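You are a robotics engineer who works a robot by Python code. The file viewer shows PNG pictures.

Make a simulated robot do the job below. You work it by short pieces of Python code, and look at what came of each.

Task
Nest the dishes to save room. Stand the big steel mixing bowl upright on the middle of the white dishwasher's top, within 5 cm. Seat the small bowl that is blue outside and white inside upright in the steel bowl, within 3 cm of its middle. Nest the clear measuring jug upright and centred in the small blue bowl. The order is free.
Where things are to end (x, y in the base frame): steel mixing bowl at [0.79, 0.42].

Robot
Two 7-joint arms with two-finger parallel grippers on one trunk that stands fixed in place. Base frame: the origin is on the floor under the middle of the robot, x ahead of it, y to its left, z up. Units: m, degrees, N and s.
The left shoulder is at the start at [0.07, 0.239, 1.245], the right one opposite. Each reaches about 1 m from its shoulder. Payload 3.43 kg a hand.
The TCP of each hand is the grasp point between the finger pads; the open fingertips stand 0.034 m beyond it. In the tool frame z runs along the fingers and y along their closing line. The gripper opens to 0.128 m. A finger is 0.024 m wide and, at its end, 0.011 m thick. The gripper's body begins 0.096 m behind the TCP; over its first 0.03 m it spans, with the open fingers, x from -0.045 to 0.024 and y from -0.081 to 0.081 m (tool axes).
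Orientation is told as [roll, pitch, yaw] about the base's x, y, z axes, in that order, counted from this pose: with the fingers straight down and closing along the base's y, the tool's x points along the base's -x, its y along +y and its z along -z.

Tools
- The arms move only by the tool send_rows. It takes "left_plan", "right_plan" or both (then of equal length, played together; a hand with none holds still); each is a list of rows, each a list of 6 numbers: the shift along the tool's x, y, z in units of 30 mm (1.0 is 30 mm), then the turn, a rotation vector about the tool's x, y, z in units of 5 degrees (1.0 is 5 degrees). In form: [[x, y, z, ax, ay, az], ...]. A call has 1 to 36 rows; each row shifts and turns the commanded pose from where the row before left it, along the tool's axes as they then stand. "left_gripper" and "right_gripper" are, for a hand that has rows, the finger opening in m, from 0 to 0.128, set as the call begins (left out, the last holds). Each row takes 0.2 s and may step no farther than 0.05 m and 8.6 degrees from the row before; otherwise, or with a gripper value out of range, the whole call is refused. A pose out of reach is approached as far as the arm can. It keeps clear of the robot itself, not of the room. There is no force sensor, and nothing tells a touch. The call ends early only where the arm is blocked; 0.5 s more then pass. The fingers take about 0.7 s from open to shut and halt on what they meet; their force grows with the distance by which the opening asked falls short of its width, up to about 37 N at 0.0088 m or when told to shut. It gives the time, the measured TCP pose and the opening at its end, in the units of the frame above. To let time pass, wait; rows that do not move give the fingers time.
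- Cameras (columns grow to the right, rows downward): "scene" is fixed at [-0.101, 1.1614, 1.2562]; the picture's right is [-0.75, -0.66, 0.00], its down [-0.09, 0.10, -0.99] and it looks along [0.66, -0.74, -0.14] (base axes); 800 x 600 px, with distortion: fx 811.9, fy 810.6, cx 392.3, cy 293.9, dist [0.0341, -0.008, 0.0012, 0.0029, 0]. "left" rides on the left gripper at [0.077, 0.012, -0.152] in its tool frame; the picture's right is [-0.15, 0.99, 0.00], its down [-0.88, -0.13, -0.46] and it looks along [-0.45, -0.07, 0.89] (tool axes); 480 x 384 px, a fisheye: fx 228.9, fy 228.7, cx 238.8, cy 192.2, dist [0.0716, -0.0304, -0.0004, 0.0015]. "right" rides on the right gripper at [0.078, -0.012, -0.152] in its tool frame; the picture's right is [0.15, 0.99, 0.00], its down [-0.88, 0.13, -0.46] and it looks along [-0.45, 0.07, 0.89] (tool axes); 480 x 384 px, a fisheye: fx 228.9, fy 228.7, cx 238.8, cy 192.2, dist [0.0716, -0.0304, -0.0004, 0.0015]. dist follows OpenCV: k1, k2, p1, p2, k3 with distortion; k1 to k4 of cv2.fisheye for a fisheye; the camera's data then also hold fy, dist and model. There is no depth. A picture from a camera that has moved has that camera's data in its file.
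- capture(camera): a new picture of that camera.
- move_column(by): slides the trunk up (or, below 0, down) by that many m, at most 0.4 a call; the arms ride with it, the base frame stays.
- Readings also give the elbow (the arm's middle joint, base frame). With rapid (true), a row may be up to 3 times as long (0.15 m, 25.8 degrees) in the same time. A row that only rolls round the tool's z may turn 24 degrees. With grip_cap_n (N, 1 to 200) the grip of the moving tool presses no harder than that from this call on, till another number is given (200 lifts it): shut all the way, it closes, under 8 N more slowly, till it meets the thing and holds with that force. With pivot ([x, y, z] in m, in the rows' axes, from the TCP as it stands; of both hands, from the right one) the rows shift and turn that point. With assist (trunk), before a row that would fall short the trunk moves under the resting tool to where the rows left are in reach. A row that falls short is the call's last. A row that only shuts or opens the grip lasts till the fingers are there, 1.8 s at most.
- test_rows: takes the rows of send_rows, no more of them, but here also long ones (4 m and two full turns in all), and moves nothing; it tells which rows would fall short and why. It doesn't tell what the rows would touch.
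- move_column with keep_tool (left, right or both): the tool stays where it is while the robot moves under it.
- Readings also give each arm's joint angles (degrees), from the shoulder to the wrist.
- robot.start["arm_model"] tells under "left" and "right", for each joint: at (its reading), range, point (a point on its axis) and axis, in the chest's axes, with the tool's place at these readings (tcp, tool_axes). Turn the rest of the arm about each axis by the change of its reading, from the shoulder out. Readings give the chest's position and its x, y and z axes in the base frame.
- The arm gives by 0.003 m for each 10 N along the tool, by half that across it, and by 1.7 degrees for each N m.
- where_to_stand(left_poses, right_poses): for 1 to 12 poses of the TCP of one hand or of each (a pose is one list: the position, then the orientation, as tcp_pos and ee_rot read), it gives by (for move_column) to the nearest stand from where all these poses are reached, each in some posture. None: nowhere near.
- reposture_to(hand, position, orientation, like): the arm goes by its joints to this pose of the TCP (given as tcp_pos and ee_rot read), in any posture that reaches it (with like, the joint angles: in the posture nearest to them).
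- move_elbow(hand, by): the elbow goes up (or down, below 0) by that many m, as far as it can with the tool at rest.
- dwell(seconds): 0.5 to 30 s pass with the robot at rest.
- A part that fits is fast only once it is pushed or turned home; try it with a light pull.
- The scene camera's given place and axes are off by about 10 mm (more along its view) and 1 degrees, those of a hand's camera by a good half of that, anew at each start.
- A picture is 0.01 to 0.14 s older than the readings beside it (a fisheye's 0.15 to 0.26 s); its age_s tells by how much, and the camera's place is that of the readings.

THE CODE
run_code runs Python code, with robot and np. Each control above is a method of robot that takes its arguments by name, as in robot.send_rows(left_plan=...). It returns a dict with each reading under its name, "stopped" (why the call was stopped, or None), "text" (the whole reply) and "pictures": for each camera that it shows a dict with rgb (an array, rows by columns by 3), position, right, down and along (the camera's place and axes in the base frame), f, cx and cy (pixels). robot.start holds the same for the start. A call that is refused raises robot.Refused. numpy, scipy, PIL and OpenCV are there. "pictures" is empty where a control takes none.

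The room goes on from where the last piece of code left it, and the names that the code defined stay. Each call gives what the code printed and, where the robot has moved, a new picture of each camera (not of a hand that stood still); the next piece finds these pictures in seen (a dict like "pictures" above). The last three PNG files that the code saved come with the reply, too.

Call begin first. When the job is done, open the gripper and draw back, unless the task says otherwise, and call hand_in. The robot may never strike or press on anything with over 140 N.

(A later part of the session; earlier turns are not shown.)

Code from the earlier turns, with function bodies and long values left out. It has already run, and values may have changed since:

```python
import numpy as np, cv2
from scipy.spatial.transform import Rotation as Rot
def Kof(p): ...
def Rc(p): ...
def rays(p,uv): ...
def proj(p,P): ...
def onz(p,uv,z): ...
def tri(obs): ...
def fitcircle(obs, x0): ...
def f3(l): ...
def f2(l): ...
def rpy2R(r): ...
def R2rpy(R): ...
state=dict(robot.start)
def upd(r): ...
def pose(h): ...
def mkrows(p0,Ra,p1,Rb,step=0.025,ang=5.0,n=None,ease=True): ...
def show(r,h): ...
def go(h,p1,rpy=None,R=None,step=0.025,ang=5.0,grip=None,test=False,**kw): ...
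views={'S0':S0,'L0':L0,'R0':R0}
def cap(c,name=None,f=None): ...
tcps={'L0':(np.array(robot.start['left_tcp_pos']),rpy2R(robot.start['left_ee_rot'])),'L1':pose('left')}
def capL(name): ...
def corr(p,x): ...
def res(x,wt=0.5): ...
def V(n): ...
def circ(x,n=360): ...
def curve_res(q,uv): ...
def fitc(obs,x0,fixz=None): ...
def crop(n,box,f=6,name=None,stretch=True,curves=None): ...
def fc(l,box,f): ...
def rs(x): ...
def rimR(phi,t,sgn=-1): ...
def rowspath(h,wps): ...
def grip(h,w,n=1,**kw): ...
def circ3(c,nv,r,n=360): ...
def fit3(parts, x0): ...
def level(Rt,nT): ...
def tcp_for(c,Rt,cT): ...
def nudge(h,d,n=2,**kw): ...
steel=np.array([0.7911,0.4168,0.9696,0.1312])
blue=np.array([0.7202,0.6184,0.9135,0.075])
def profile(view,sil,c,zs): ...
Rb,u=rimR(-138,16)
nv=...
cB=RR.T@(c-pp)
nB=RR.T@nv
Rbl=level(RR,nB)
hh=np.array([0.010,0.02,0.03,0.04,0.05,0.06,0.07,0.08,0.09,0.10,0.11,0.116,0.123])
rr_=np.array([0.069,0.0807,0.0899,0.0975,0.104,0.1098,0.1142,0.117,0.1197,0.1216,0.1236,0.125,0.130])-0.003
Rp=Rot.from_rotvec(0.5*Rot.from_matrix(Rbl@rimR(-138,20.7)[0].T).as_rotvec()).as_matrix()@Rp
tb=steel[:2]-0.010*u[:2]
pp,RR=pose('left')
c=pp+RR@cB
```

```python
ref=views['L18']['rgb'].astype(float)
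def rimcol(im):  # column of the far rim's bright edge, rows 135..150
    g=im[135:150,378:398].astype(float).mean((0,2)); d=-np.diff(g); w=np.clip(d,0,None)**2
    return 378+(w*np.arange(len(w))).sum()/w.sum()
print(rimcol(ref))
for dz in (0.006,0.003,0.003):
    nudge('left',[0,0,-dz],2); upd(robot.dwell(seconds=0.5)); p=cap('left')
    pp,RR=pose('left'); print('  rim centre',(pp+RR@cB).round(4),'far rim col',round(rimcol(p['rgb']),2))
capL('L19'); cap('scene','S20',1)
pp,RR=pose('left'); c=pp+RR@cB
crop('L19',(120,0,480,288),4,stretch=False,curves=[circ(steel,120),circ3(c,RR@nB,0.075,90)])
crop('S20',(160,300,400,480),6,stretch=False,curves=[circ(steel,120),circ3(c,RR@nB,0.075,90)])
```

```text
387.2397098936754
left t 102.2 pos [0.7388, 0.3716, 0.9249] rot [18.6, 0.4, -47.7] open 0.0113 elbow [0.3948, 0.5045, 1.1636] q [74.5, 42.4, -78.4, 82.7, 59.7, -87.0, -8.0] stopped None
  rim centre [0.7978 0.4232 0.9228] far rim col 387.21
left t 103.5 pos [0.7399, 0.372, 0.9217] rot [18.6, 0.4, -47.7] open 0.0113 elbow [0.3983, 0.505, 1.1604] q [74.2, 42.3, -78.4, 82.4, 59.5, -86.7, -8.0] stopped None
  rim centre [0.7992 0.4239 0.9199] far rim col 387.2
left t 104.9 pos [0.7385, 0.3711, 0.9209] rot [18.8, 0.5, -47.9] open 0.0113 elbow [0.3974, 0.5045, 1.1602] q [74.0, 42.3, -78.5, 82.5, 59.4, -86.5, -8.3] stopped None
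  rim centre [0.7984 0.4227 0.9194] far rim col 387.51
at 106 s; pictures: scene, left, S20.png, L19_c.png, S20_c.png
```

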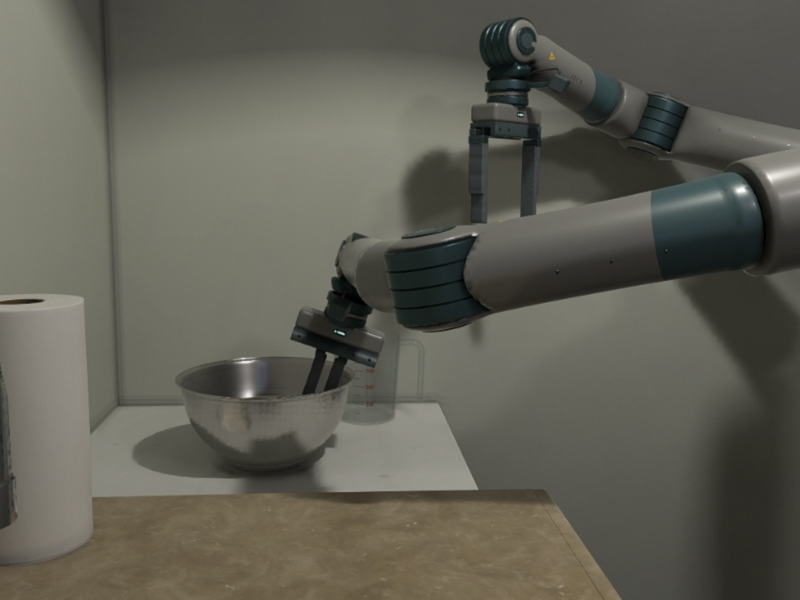

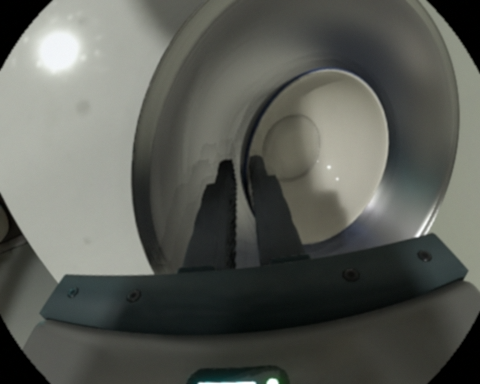

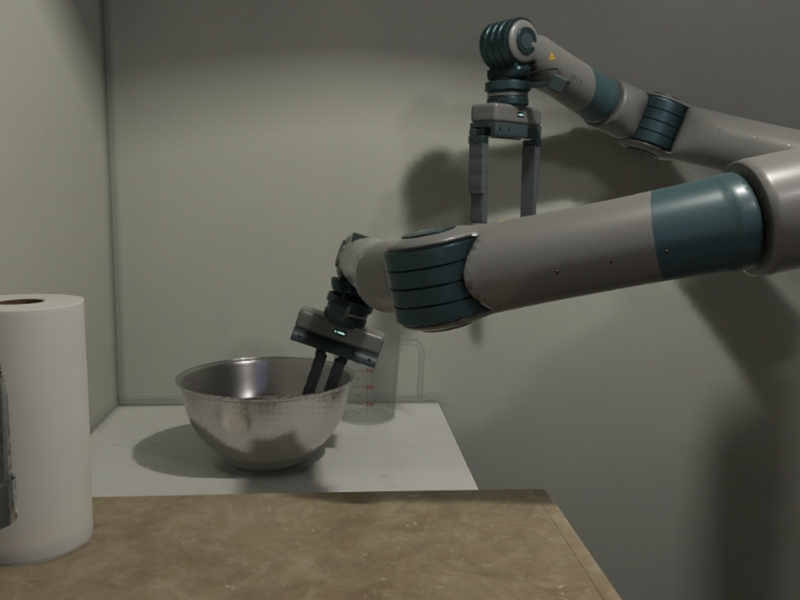

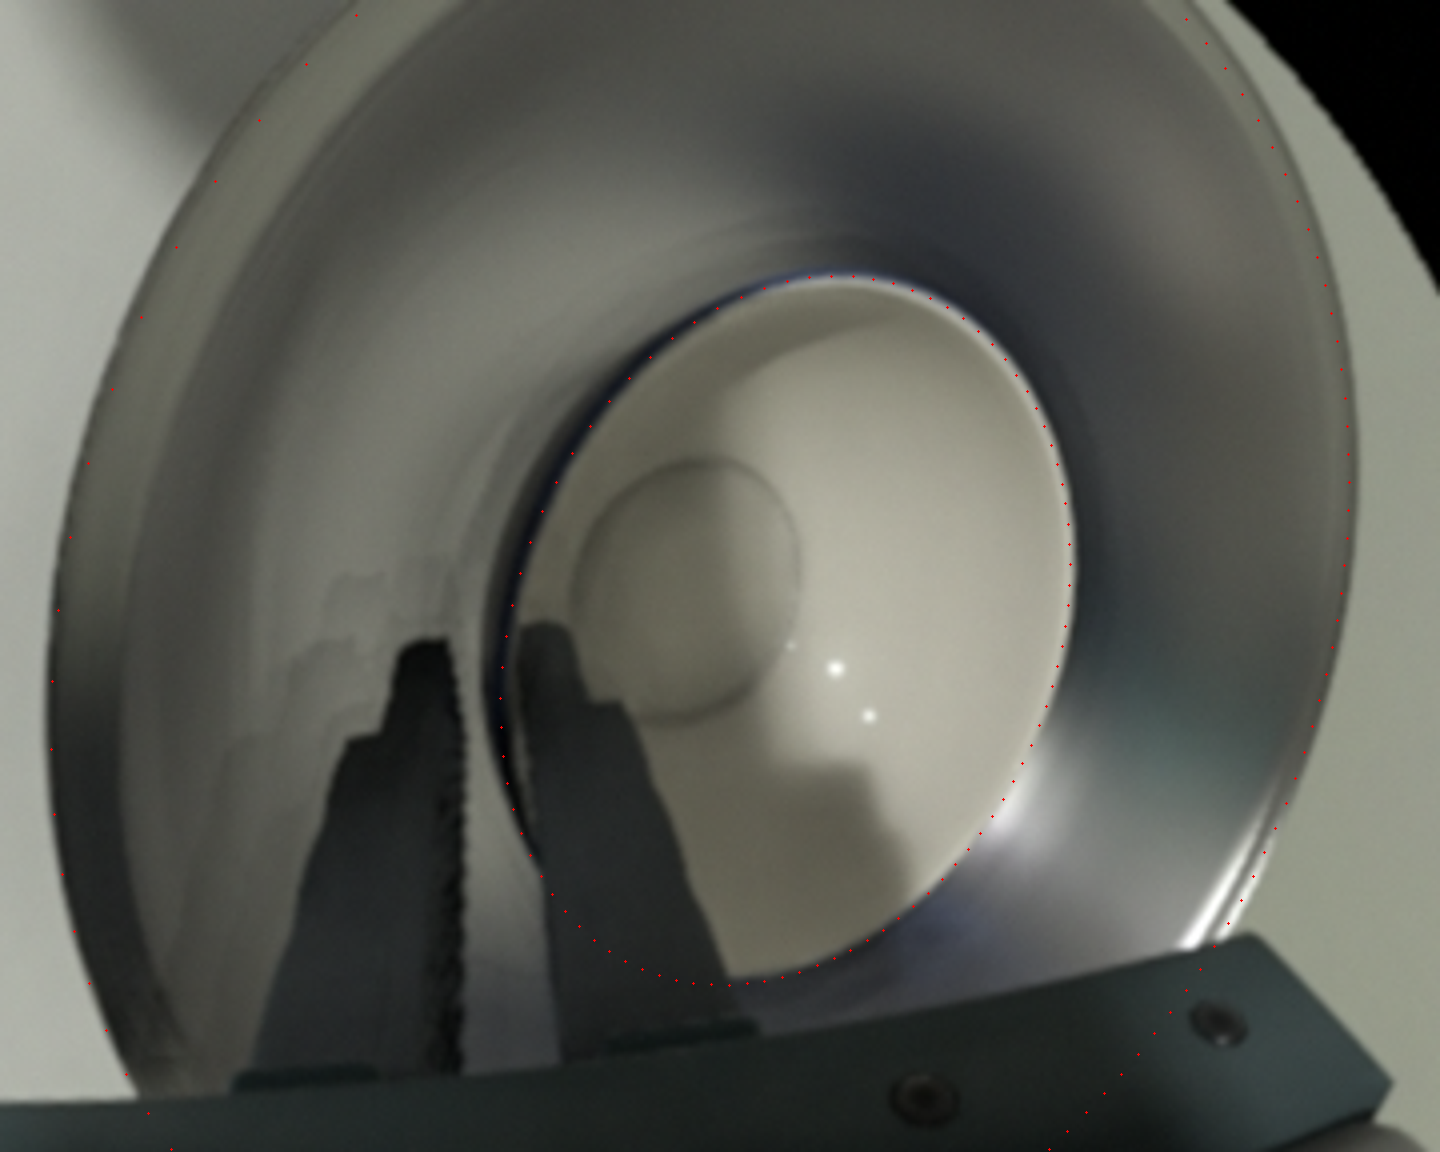

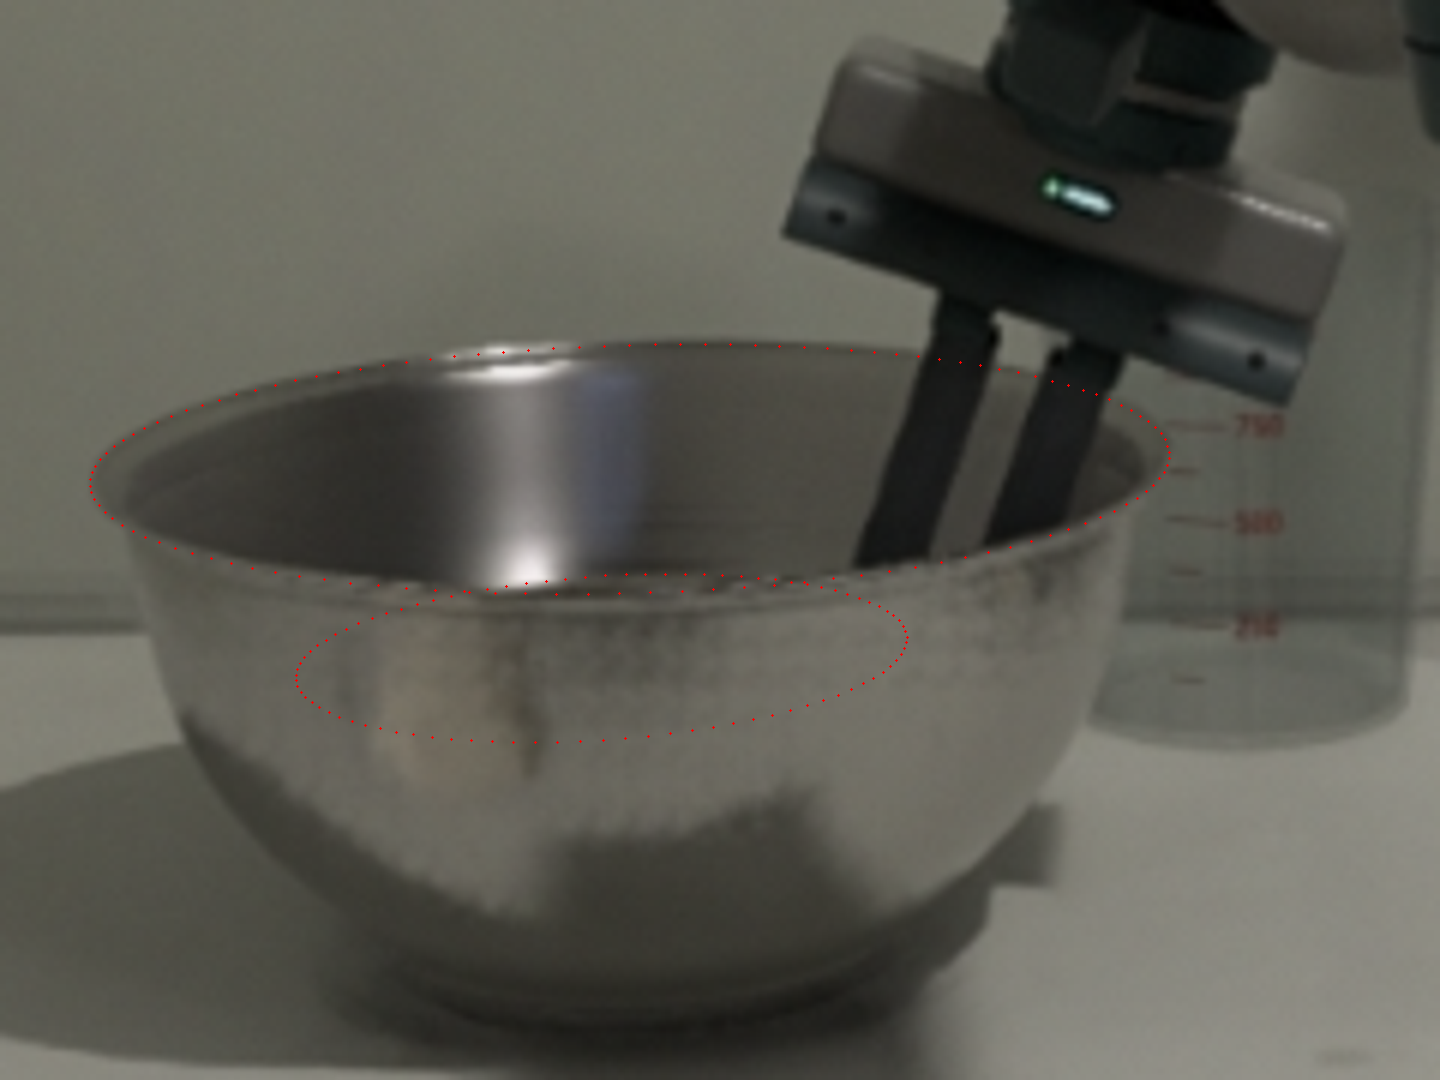

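```python
grip('left',0.0145); grip('left',0.021)
capL('L20'); cap('scene','S21',1)
pp,RR=pose('left'); c=pp+RR@cB
crop('L20',(120,0,480,288),4,stretch=False,curves=[circ(steel,120),circ([tb[0],tb[1],0.917,0.075],90)])
crop('S21',(160,300,400,480),6,stretch=False,curves=[circ(steel,120)])
```

```text
left t 106.7 pos [0.7389, 0.3703, 0.9189] rot [18.4, 0.3, -48.1] open 0.0148 elbow [0.3952, 0.5019, 1.1584] q [73.9, 42.3, -78.4, 82.1, 59.7, -86.4, -8.7] stopped None
left t 107.5 pos [0.7389, 0.3703, 0.9187] rot [18.4, 0.5, -48.2] open 0.0209 elbow [0.3952, 0.5019, 1.1584] q [73.9, 42.2, -78.4, 82.1, 59.8, -86.4, -8.8] stopped None
at 108 s; pictures: scene, left, S21.png, L20_c.png, S21_c.png
```

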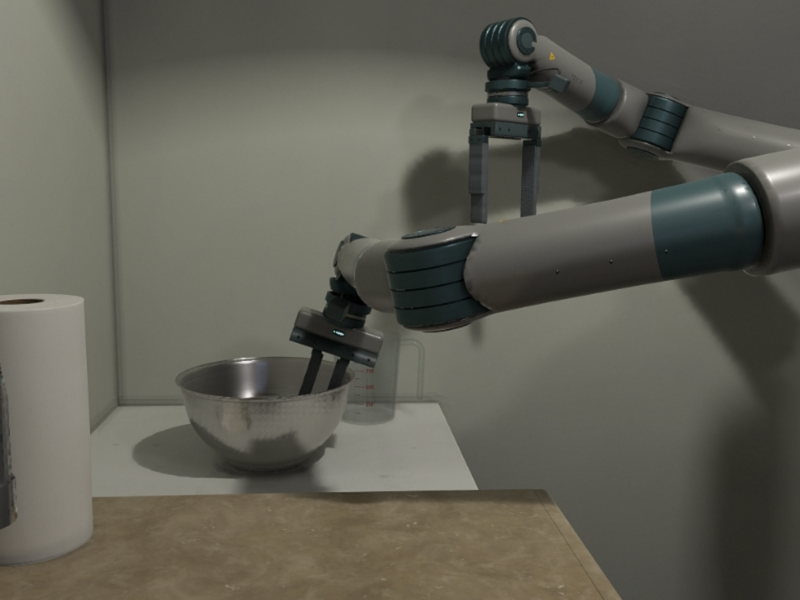

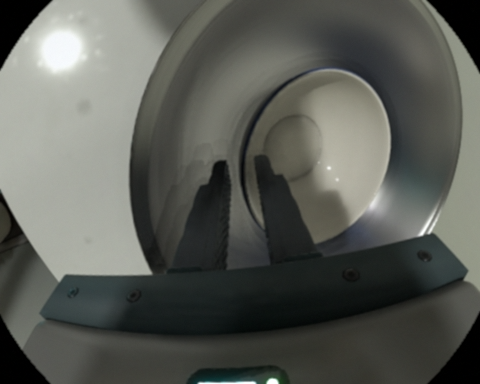

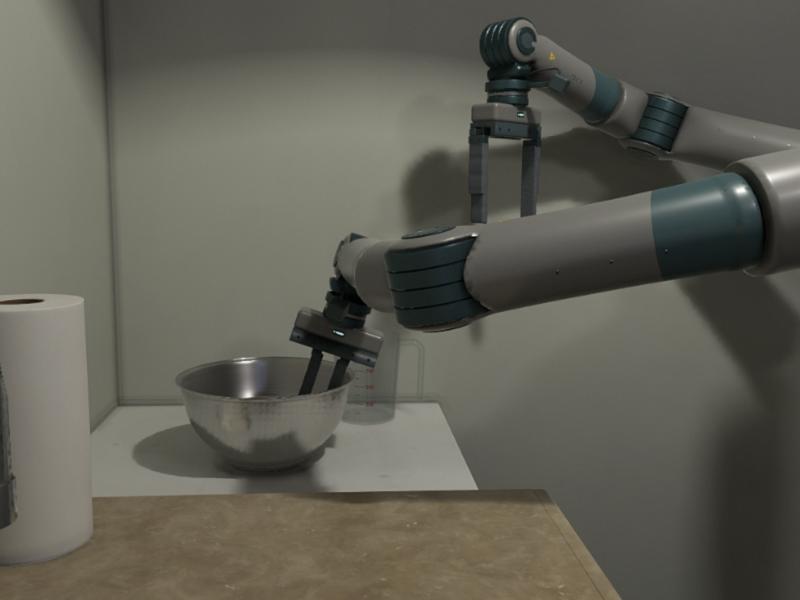

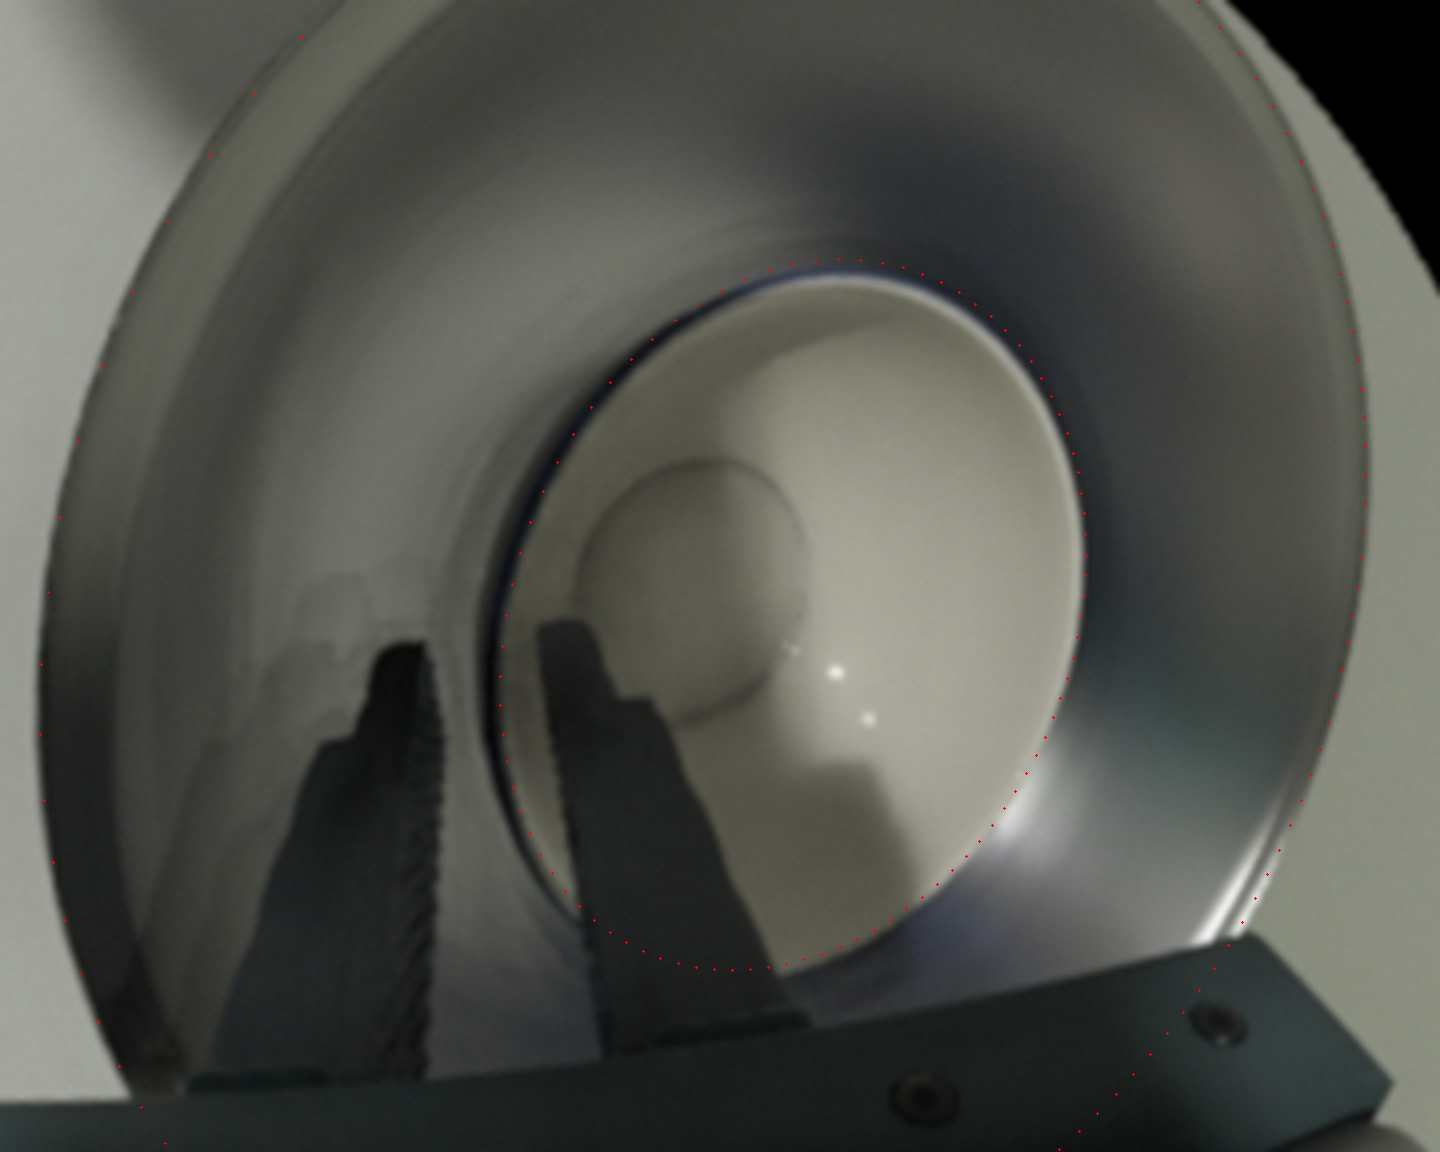

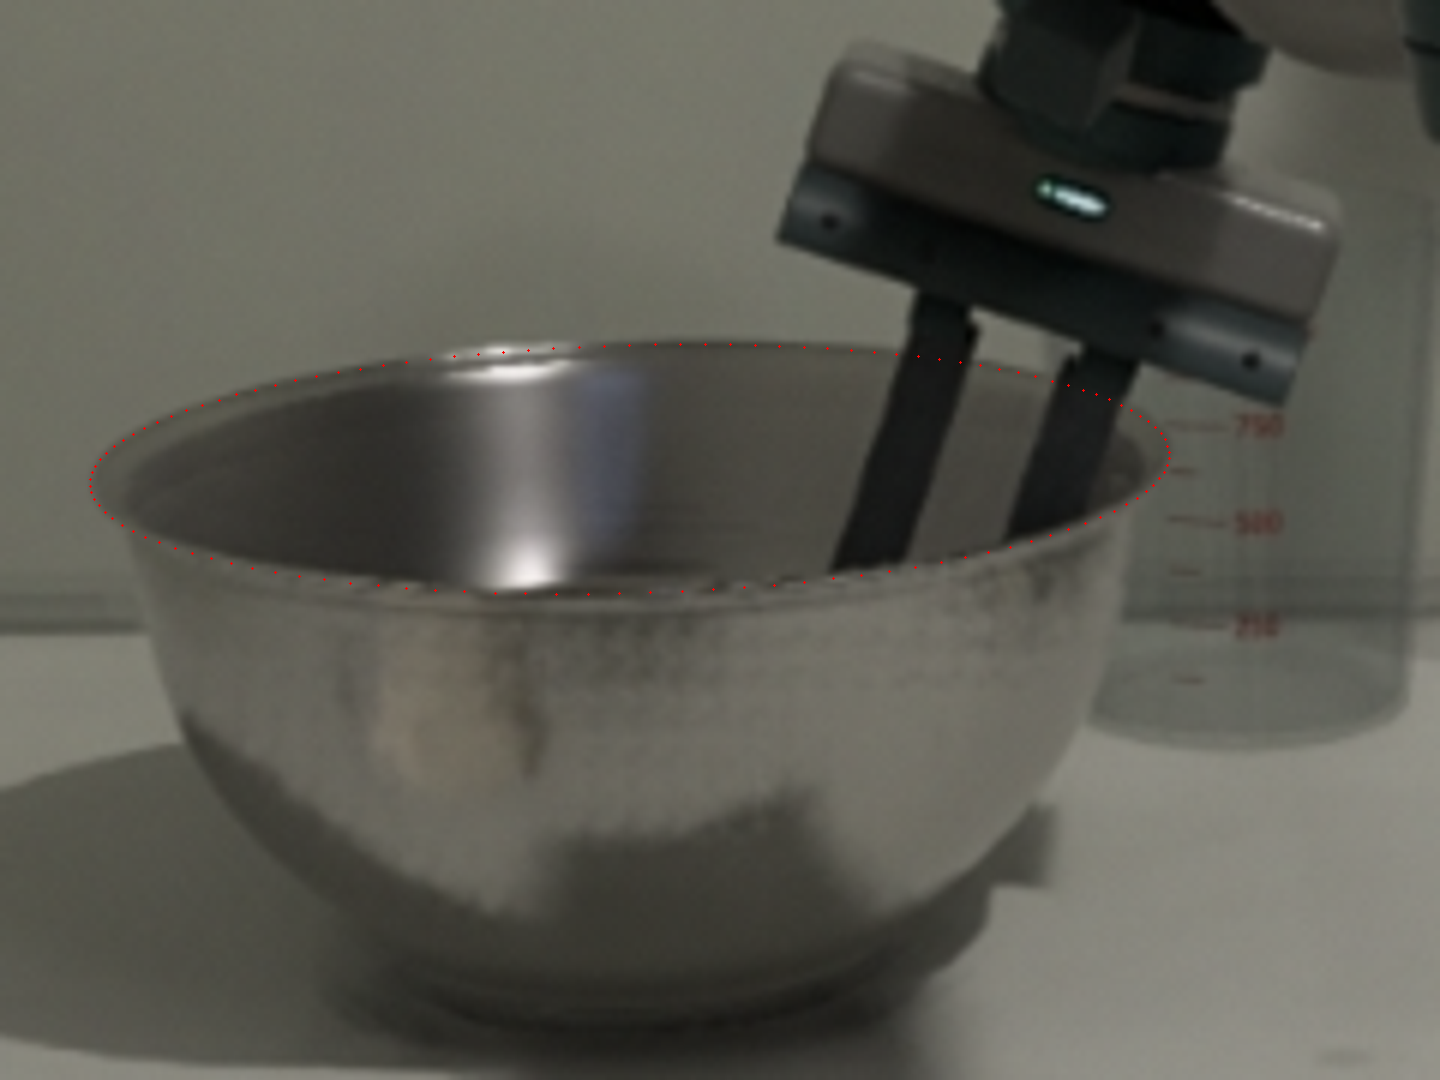

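```python
pp,RR=pose('left')
go('left',pp-rimR(-138,16)[0][:,2]*0.042,step=0.007)
go('left',pose('left')[0]+[0,0,0.11],step=0.02)
go('left',[0.77,0.42,1.10],[0,-12,0],grip=0.128); capL('L21')
print(go('left',[0.77,0.27,1.10],[0,-12,-60],test=True))
```

```text
left t 110.3 pos [0.7303, 0.3631, 0.9587] rot [18.3, 0.4, -48.2] open 0.0209 elbow [0.3977, 0.5082, 1.1747] q [76.4, 43.1, -77.0, 85.8, 61.4, -90.9, -7.5] stopped None
left t 112.3 pos [0.7301, 0.3632, 1.0682] rot [18.3, 0.4, -48.2] open 0.0209 elbow [0.4021, 0.5076, 1.2271] q [85.8, 43.0, -74.9, 86.4, 67.3, -99.8, -9.3] stopped None
left t 115.4 pos [0.7694, 0.42, 1.1009] rot [0.0, -12.2, 0.3] open 0.1278 elbow [0.407, 0.5068, 1.2296] q [85.0, 42.6, -63.5, 67.6, 72.4, -98.2, 21.0] stopped None
every row is in reach
at 116 s; pictures: scene, left, L21.png
```

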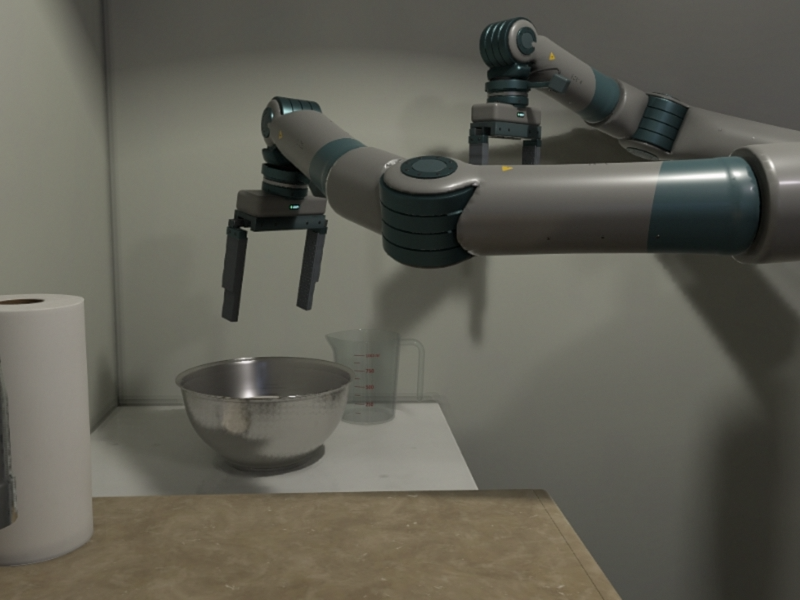

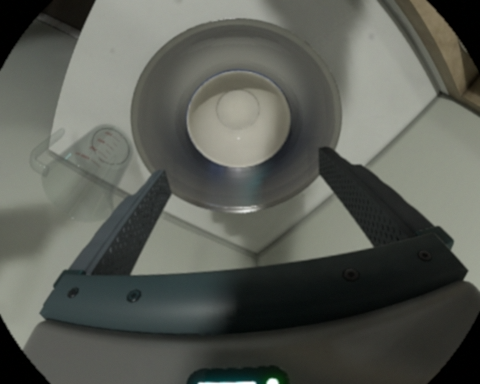

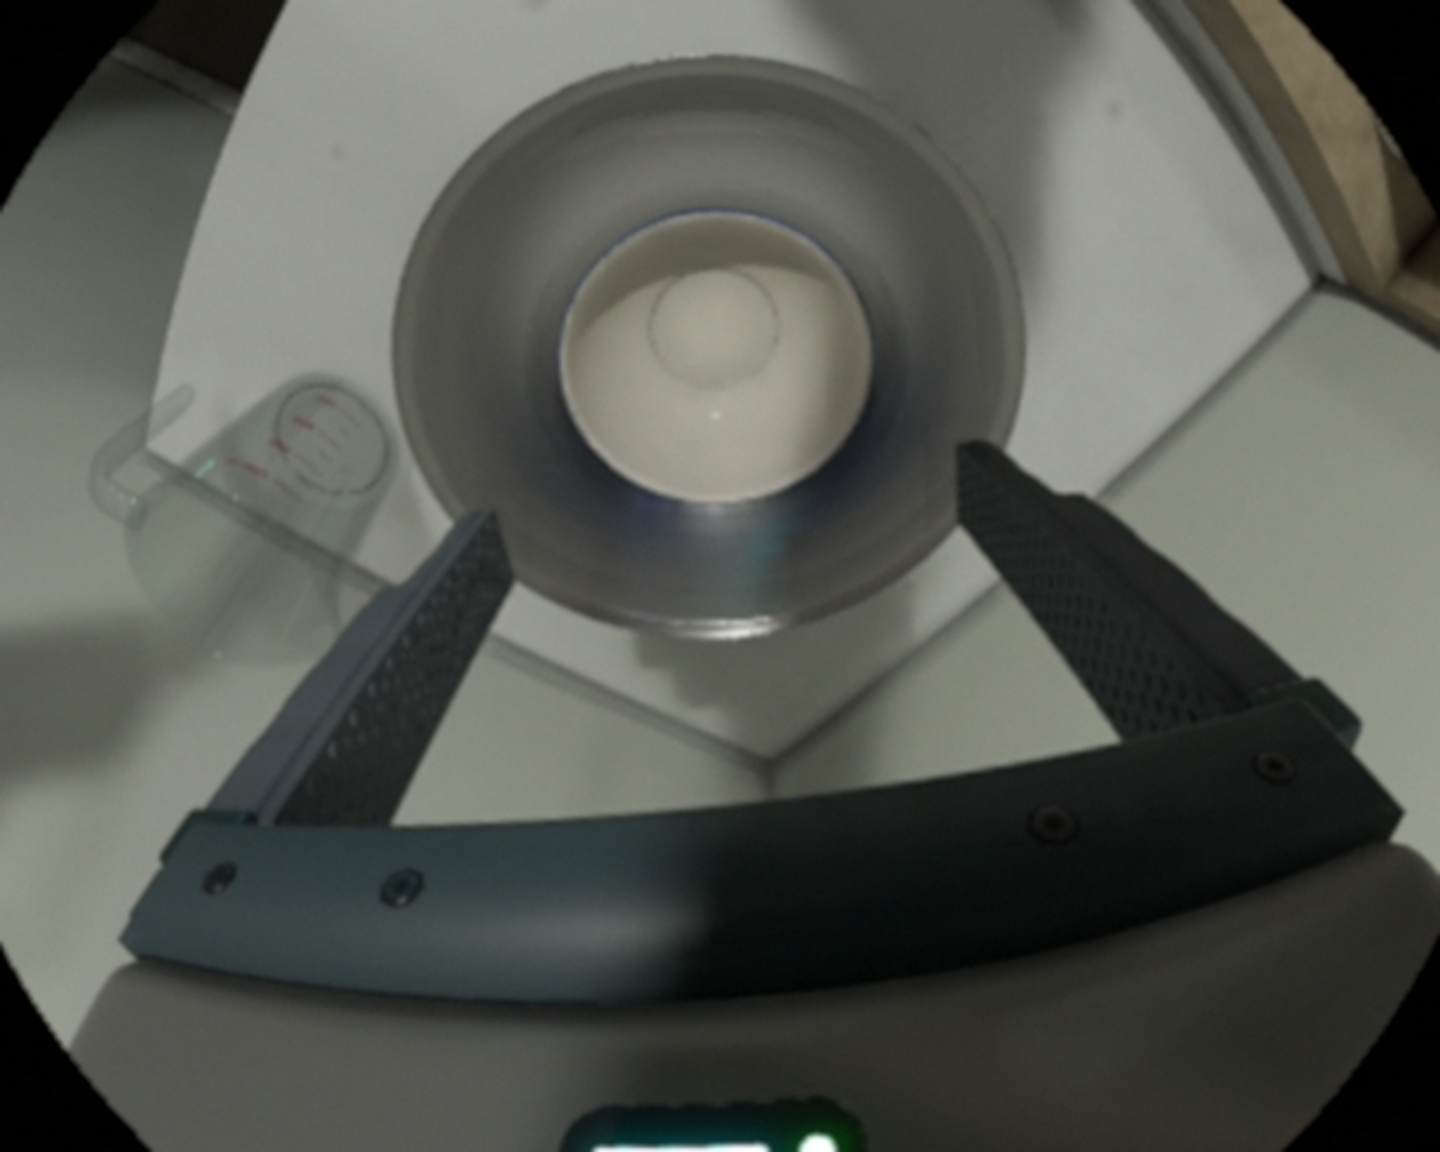

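```python
print('steel',fitc([('L21',f3([[391,350],[700,54],[1026,345],[715,641],[480,140],[935,140],[540,595],[900,580]]))],steel,fixz=0.9696))
cb,nb=fit3([('L21',f3([[560,355],[715,208],[873,355],[718,504],[606,250],[826,247],[605,462],[830,460]]),0.075,0),
      ('L21',f3([[650,330],[778,325],[714,388],[712,268]]),0.0342,-0.0575)],[0.798,0.423,0.917,0,0])
print('blue',fitc([('L21',f3([[560,355],[715,208],[873,355],[718,504],[606,250],[826,247],[605,462],[830,460]]))],blue,fixz=0.917))
jug=np.array([0.823,0.1633,0.992,0.060])
crop('S1',(315,320,435,430),10,'j1'); 
views['Sj']=views['S10']; crop('S14',(315,320,435,430),10,'j2',curves=[circ(jug,60),circ([jug[0],jug[1],0.846,0.048],60)])
crop('L21',(20,115,150,235),10,'j3',curves=[circ(jug,60),circ([jug[0],jug[1],0.846,0.048],60)])
Rj,uj=rimR(145,4.5)
pj=np.r_[jug[:2],0.980]+0.0578*uj
print(pj,R2rpy(Rj))
pe=np.r_[0.798,0.423,1.005]+0.0578*uj
print(robot.test_rows(left_plan=rowspath('left',[([0.74,0.3,1.09],rimR(190,4.5)[0]),(pj+[0,0,0.09],Rj),(pj,Rj),(pj+[0,0,0.16],Rj),(pe+[0,0,0.135],Rj),(pe,Rj)]))['text'])
```

```text
steel (array([0.7896, 0.4176, 0.9696, 0.1313]), array([ 0.4,  0.4,  0.1, -0.5, -0.9,  0.1,  0.6, -0.2]))
centre [0.7963 0.421  0.918 ] normal [-0.0074  0.0038  1.    ] tilt 0.5 res [ 0.7  0.1  0.8 -0.3 -0.2 -0.1 -0.1 -0.5 -0.4 -0.3  0.1 -0.4]
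blue (array([ 2.1102, -2.3088,  0.917 , -3.0338]), array([ 42.4, -28.4, -42.2,  28.3,   8.8, -50.1,  51.5, -11. ]))
[0.77565301 0.19645272 0.98      ] [   4.5    0.  -125. ]
every row is in reach
at 116 s; pictures: scene, j1.png, j2.png, j3.png
```

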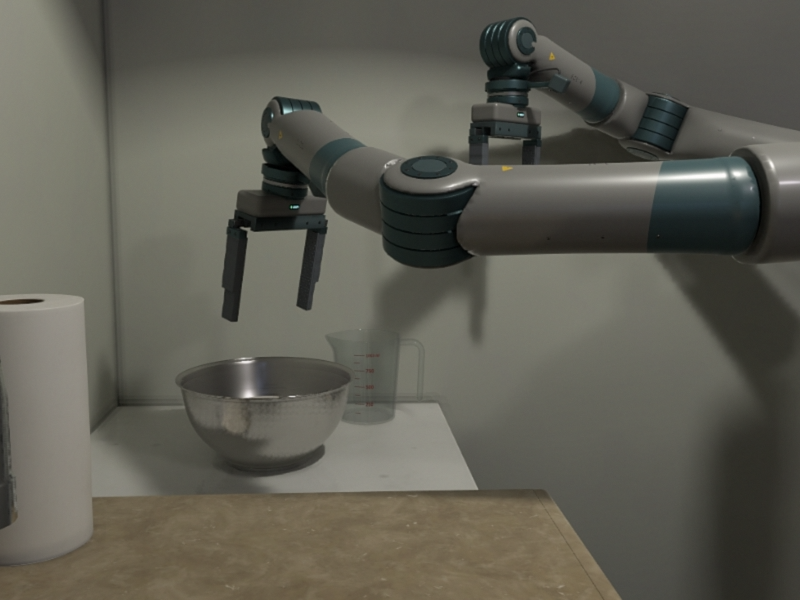

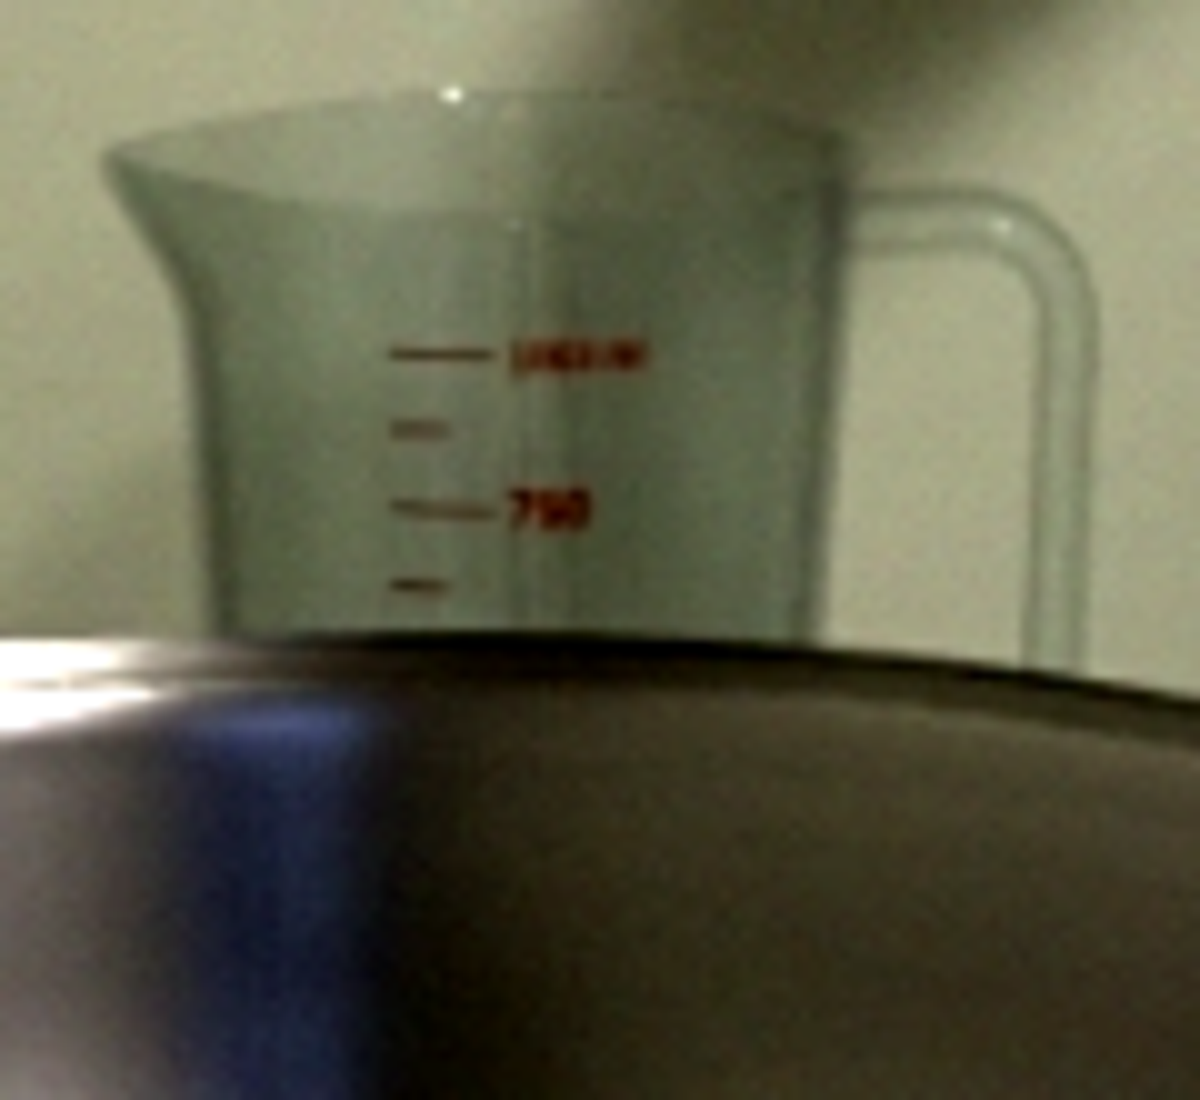

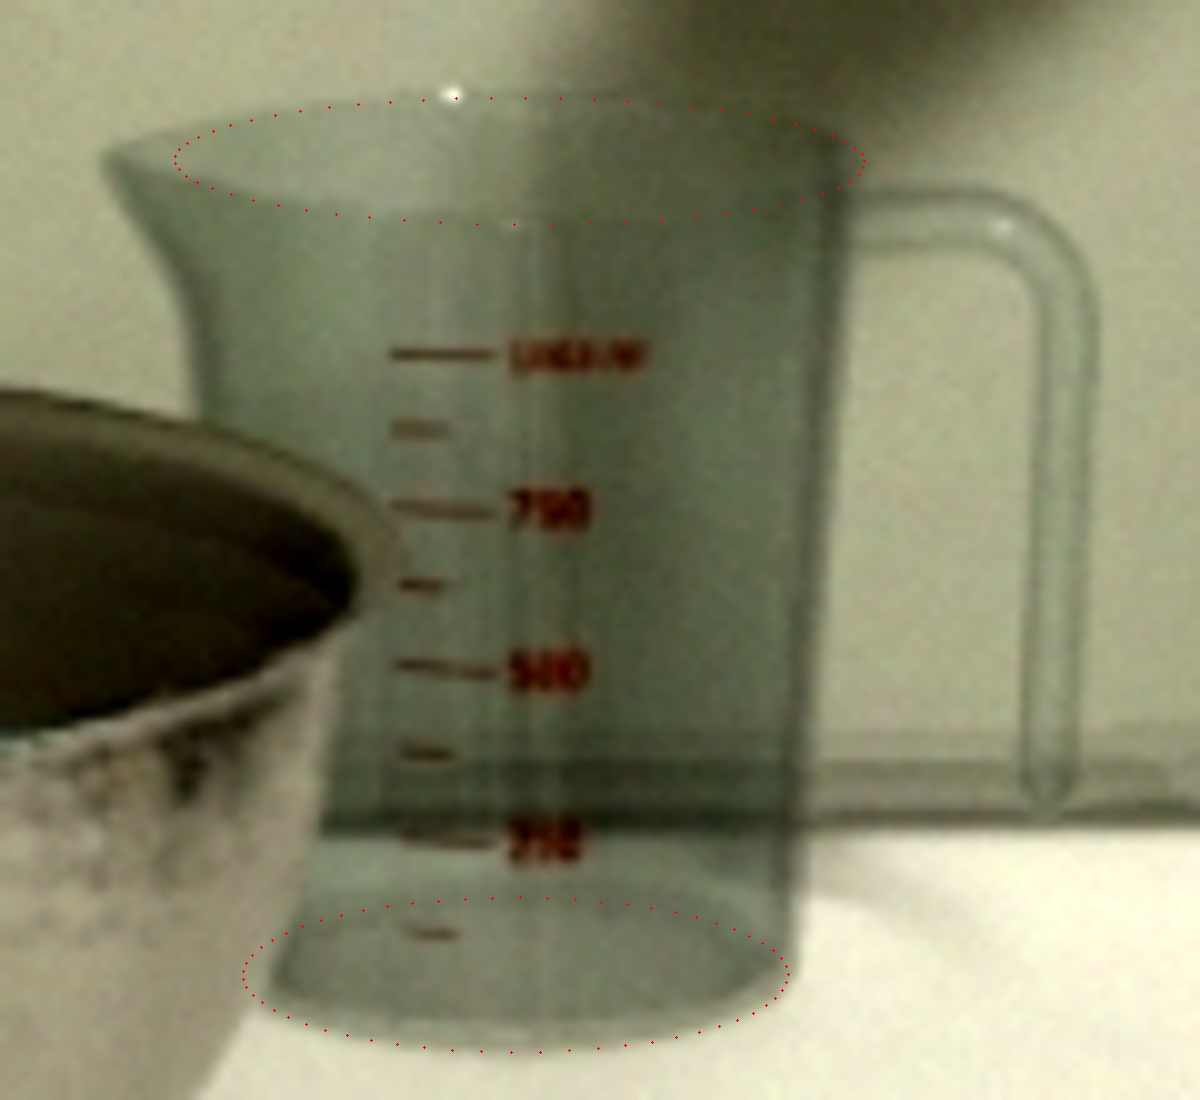

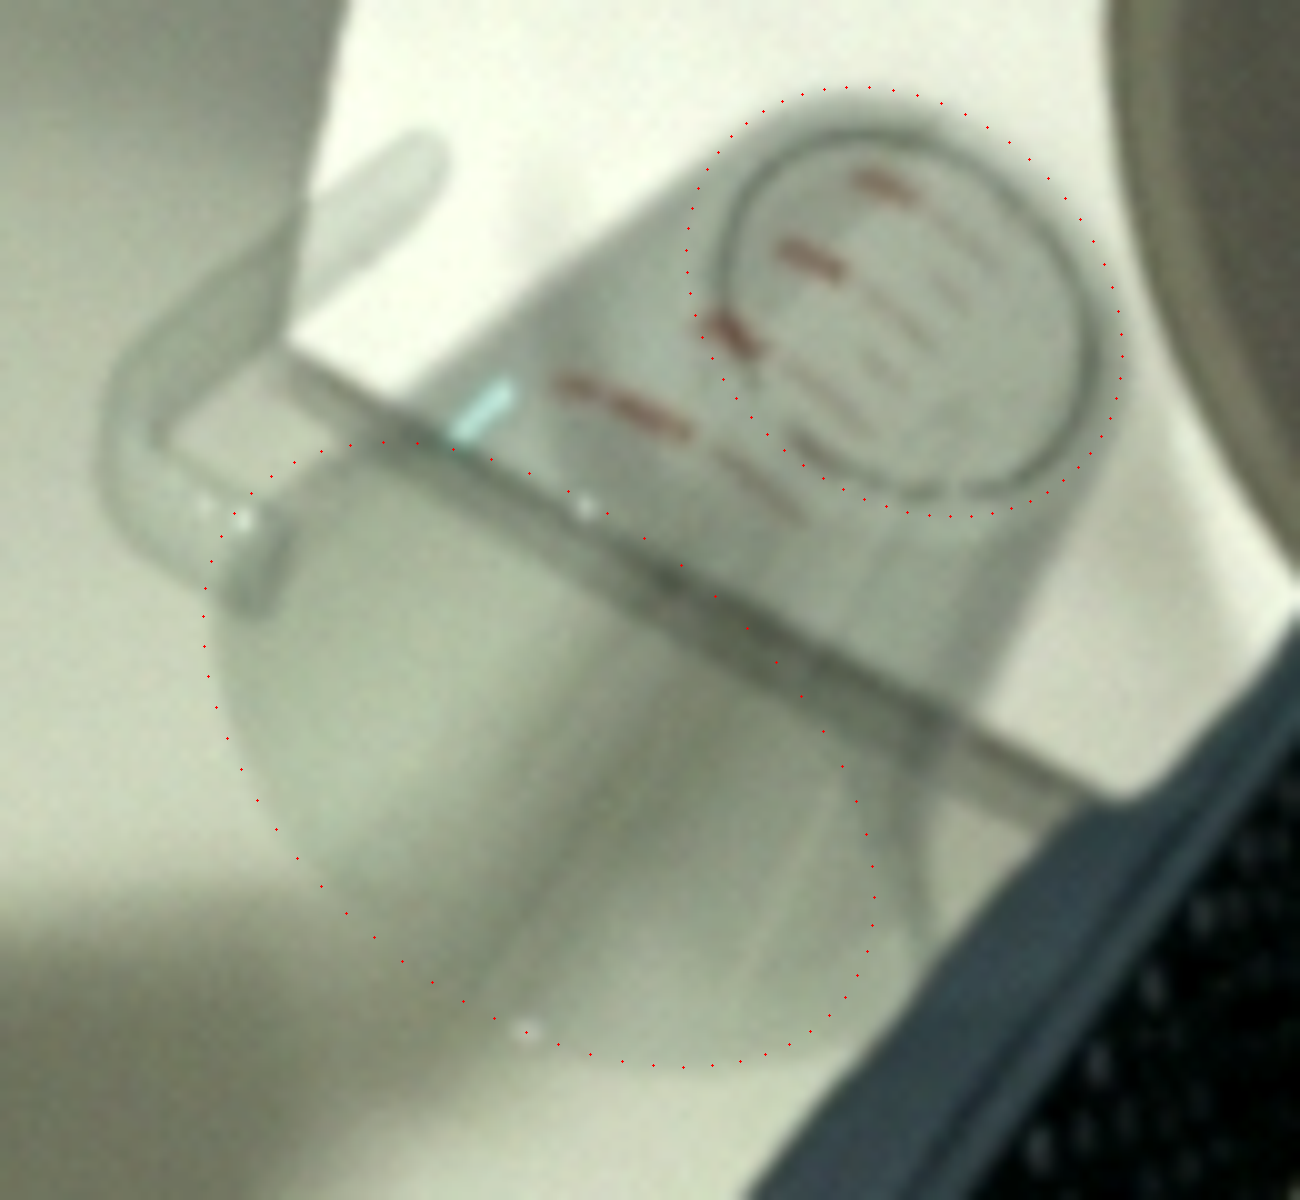

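```python
jug=np.array([0.823,0.1635,0.992,0.0585])
Rj,uj=rimR(145,3.8)
pj=np.r_[jug[:2],0.980]+0.0568*uj
go('left',[0.75,0.32,1.10],R=rimR(200,4.5)[0],grip=0.045)
go('left',pj-Rj[:,2]*0.11,R=Rj,step=0.02)
go('left',pj-Rj[:,2]*0.07,R=Rj,step=0.012)
capL('L22'); cap('scene','S22',1); cap('right','R2',2)
crop('L22',(160,60,400,290),5,curves=[circ(jug,60),circ([jug[0],jug[1],0.846,0.048],60)])
```

```text
left t 119.7 pos [0.7485, 0.3204, 1.0987] rot [4.5, 0.1, -70.1] open 0.0447 elbow [0.4381, 0.4628, 1.2452] q [87.2, 35.1, -68.9, 70.1, 76.9, -104.6, -38.1] stopped None
left t 123.6 pos [0.7722, 0.199, 1.0923] rot [3.7, -0.1, -124.9] open 0.0447 elbow [0.4767, 0.3807, 1.2437] q [87.8, 23.3, -70.2, 62.8, 78.9, -101.9, -87.4] stopped None
left t 125.2 pos [0.7714, 0.2, 1.0489] rot [3.7, -0.1, -124.9] open 0.0447 elbow [0.4748, 0.387, 1.2215] q [84.5, 24.1, -71.5, 64.4, 77.9, -98.4, -86.8] stopped None
at 126 s; pictures: scene, left, S22.png, R2.png, L22_c.png
```

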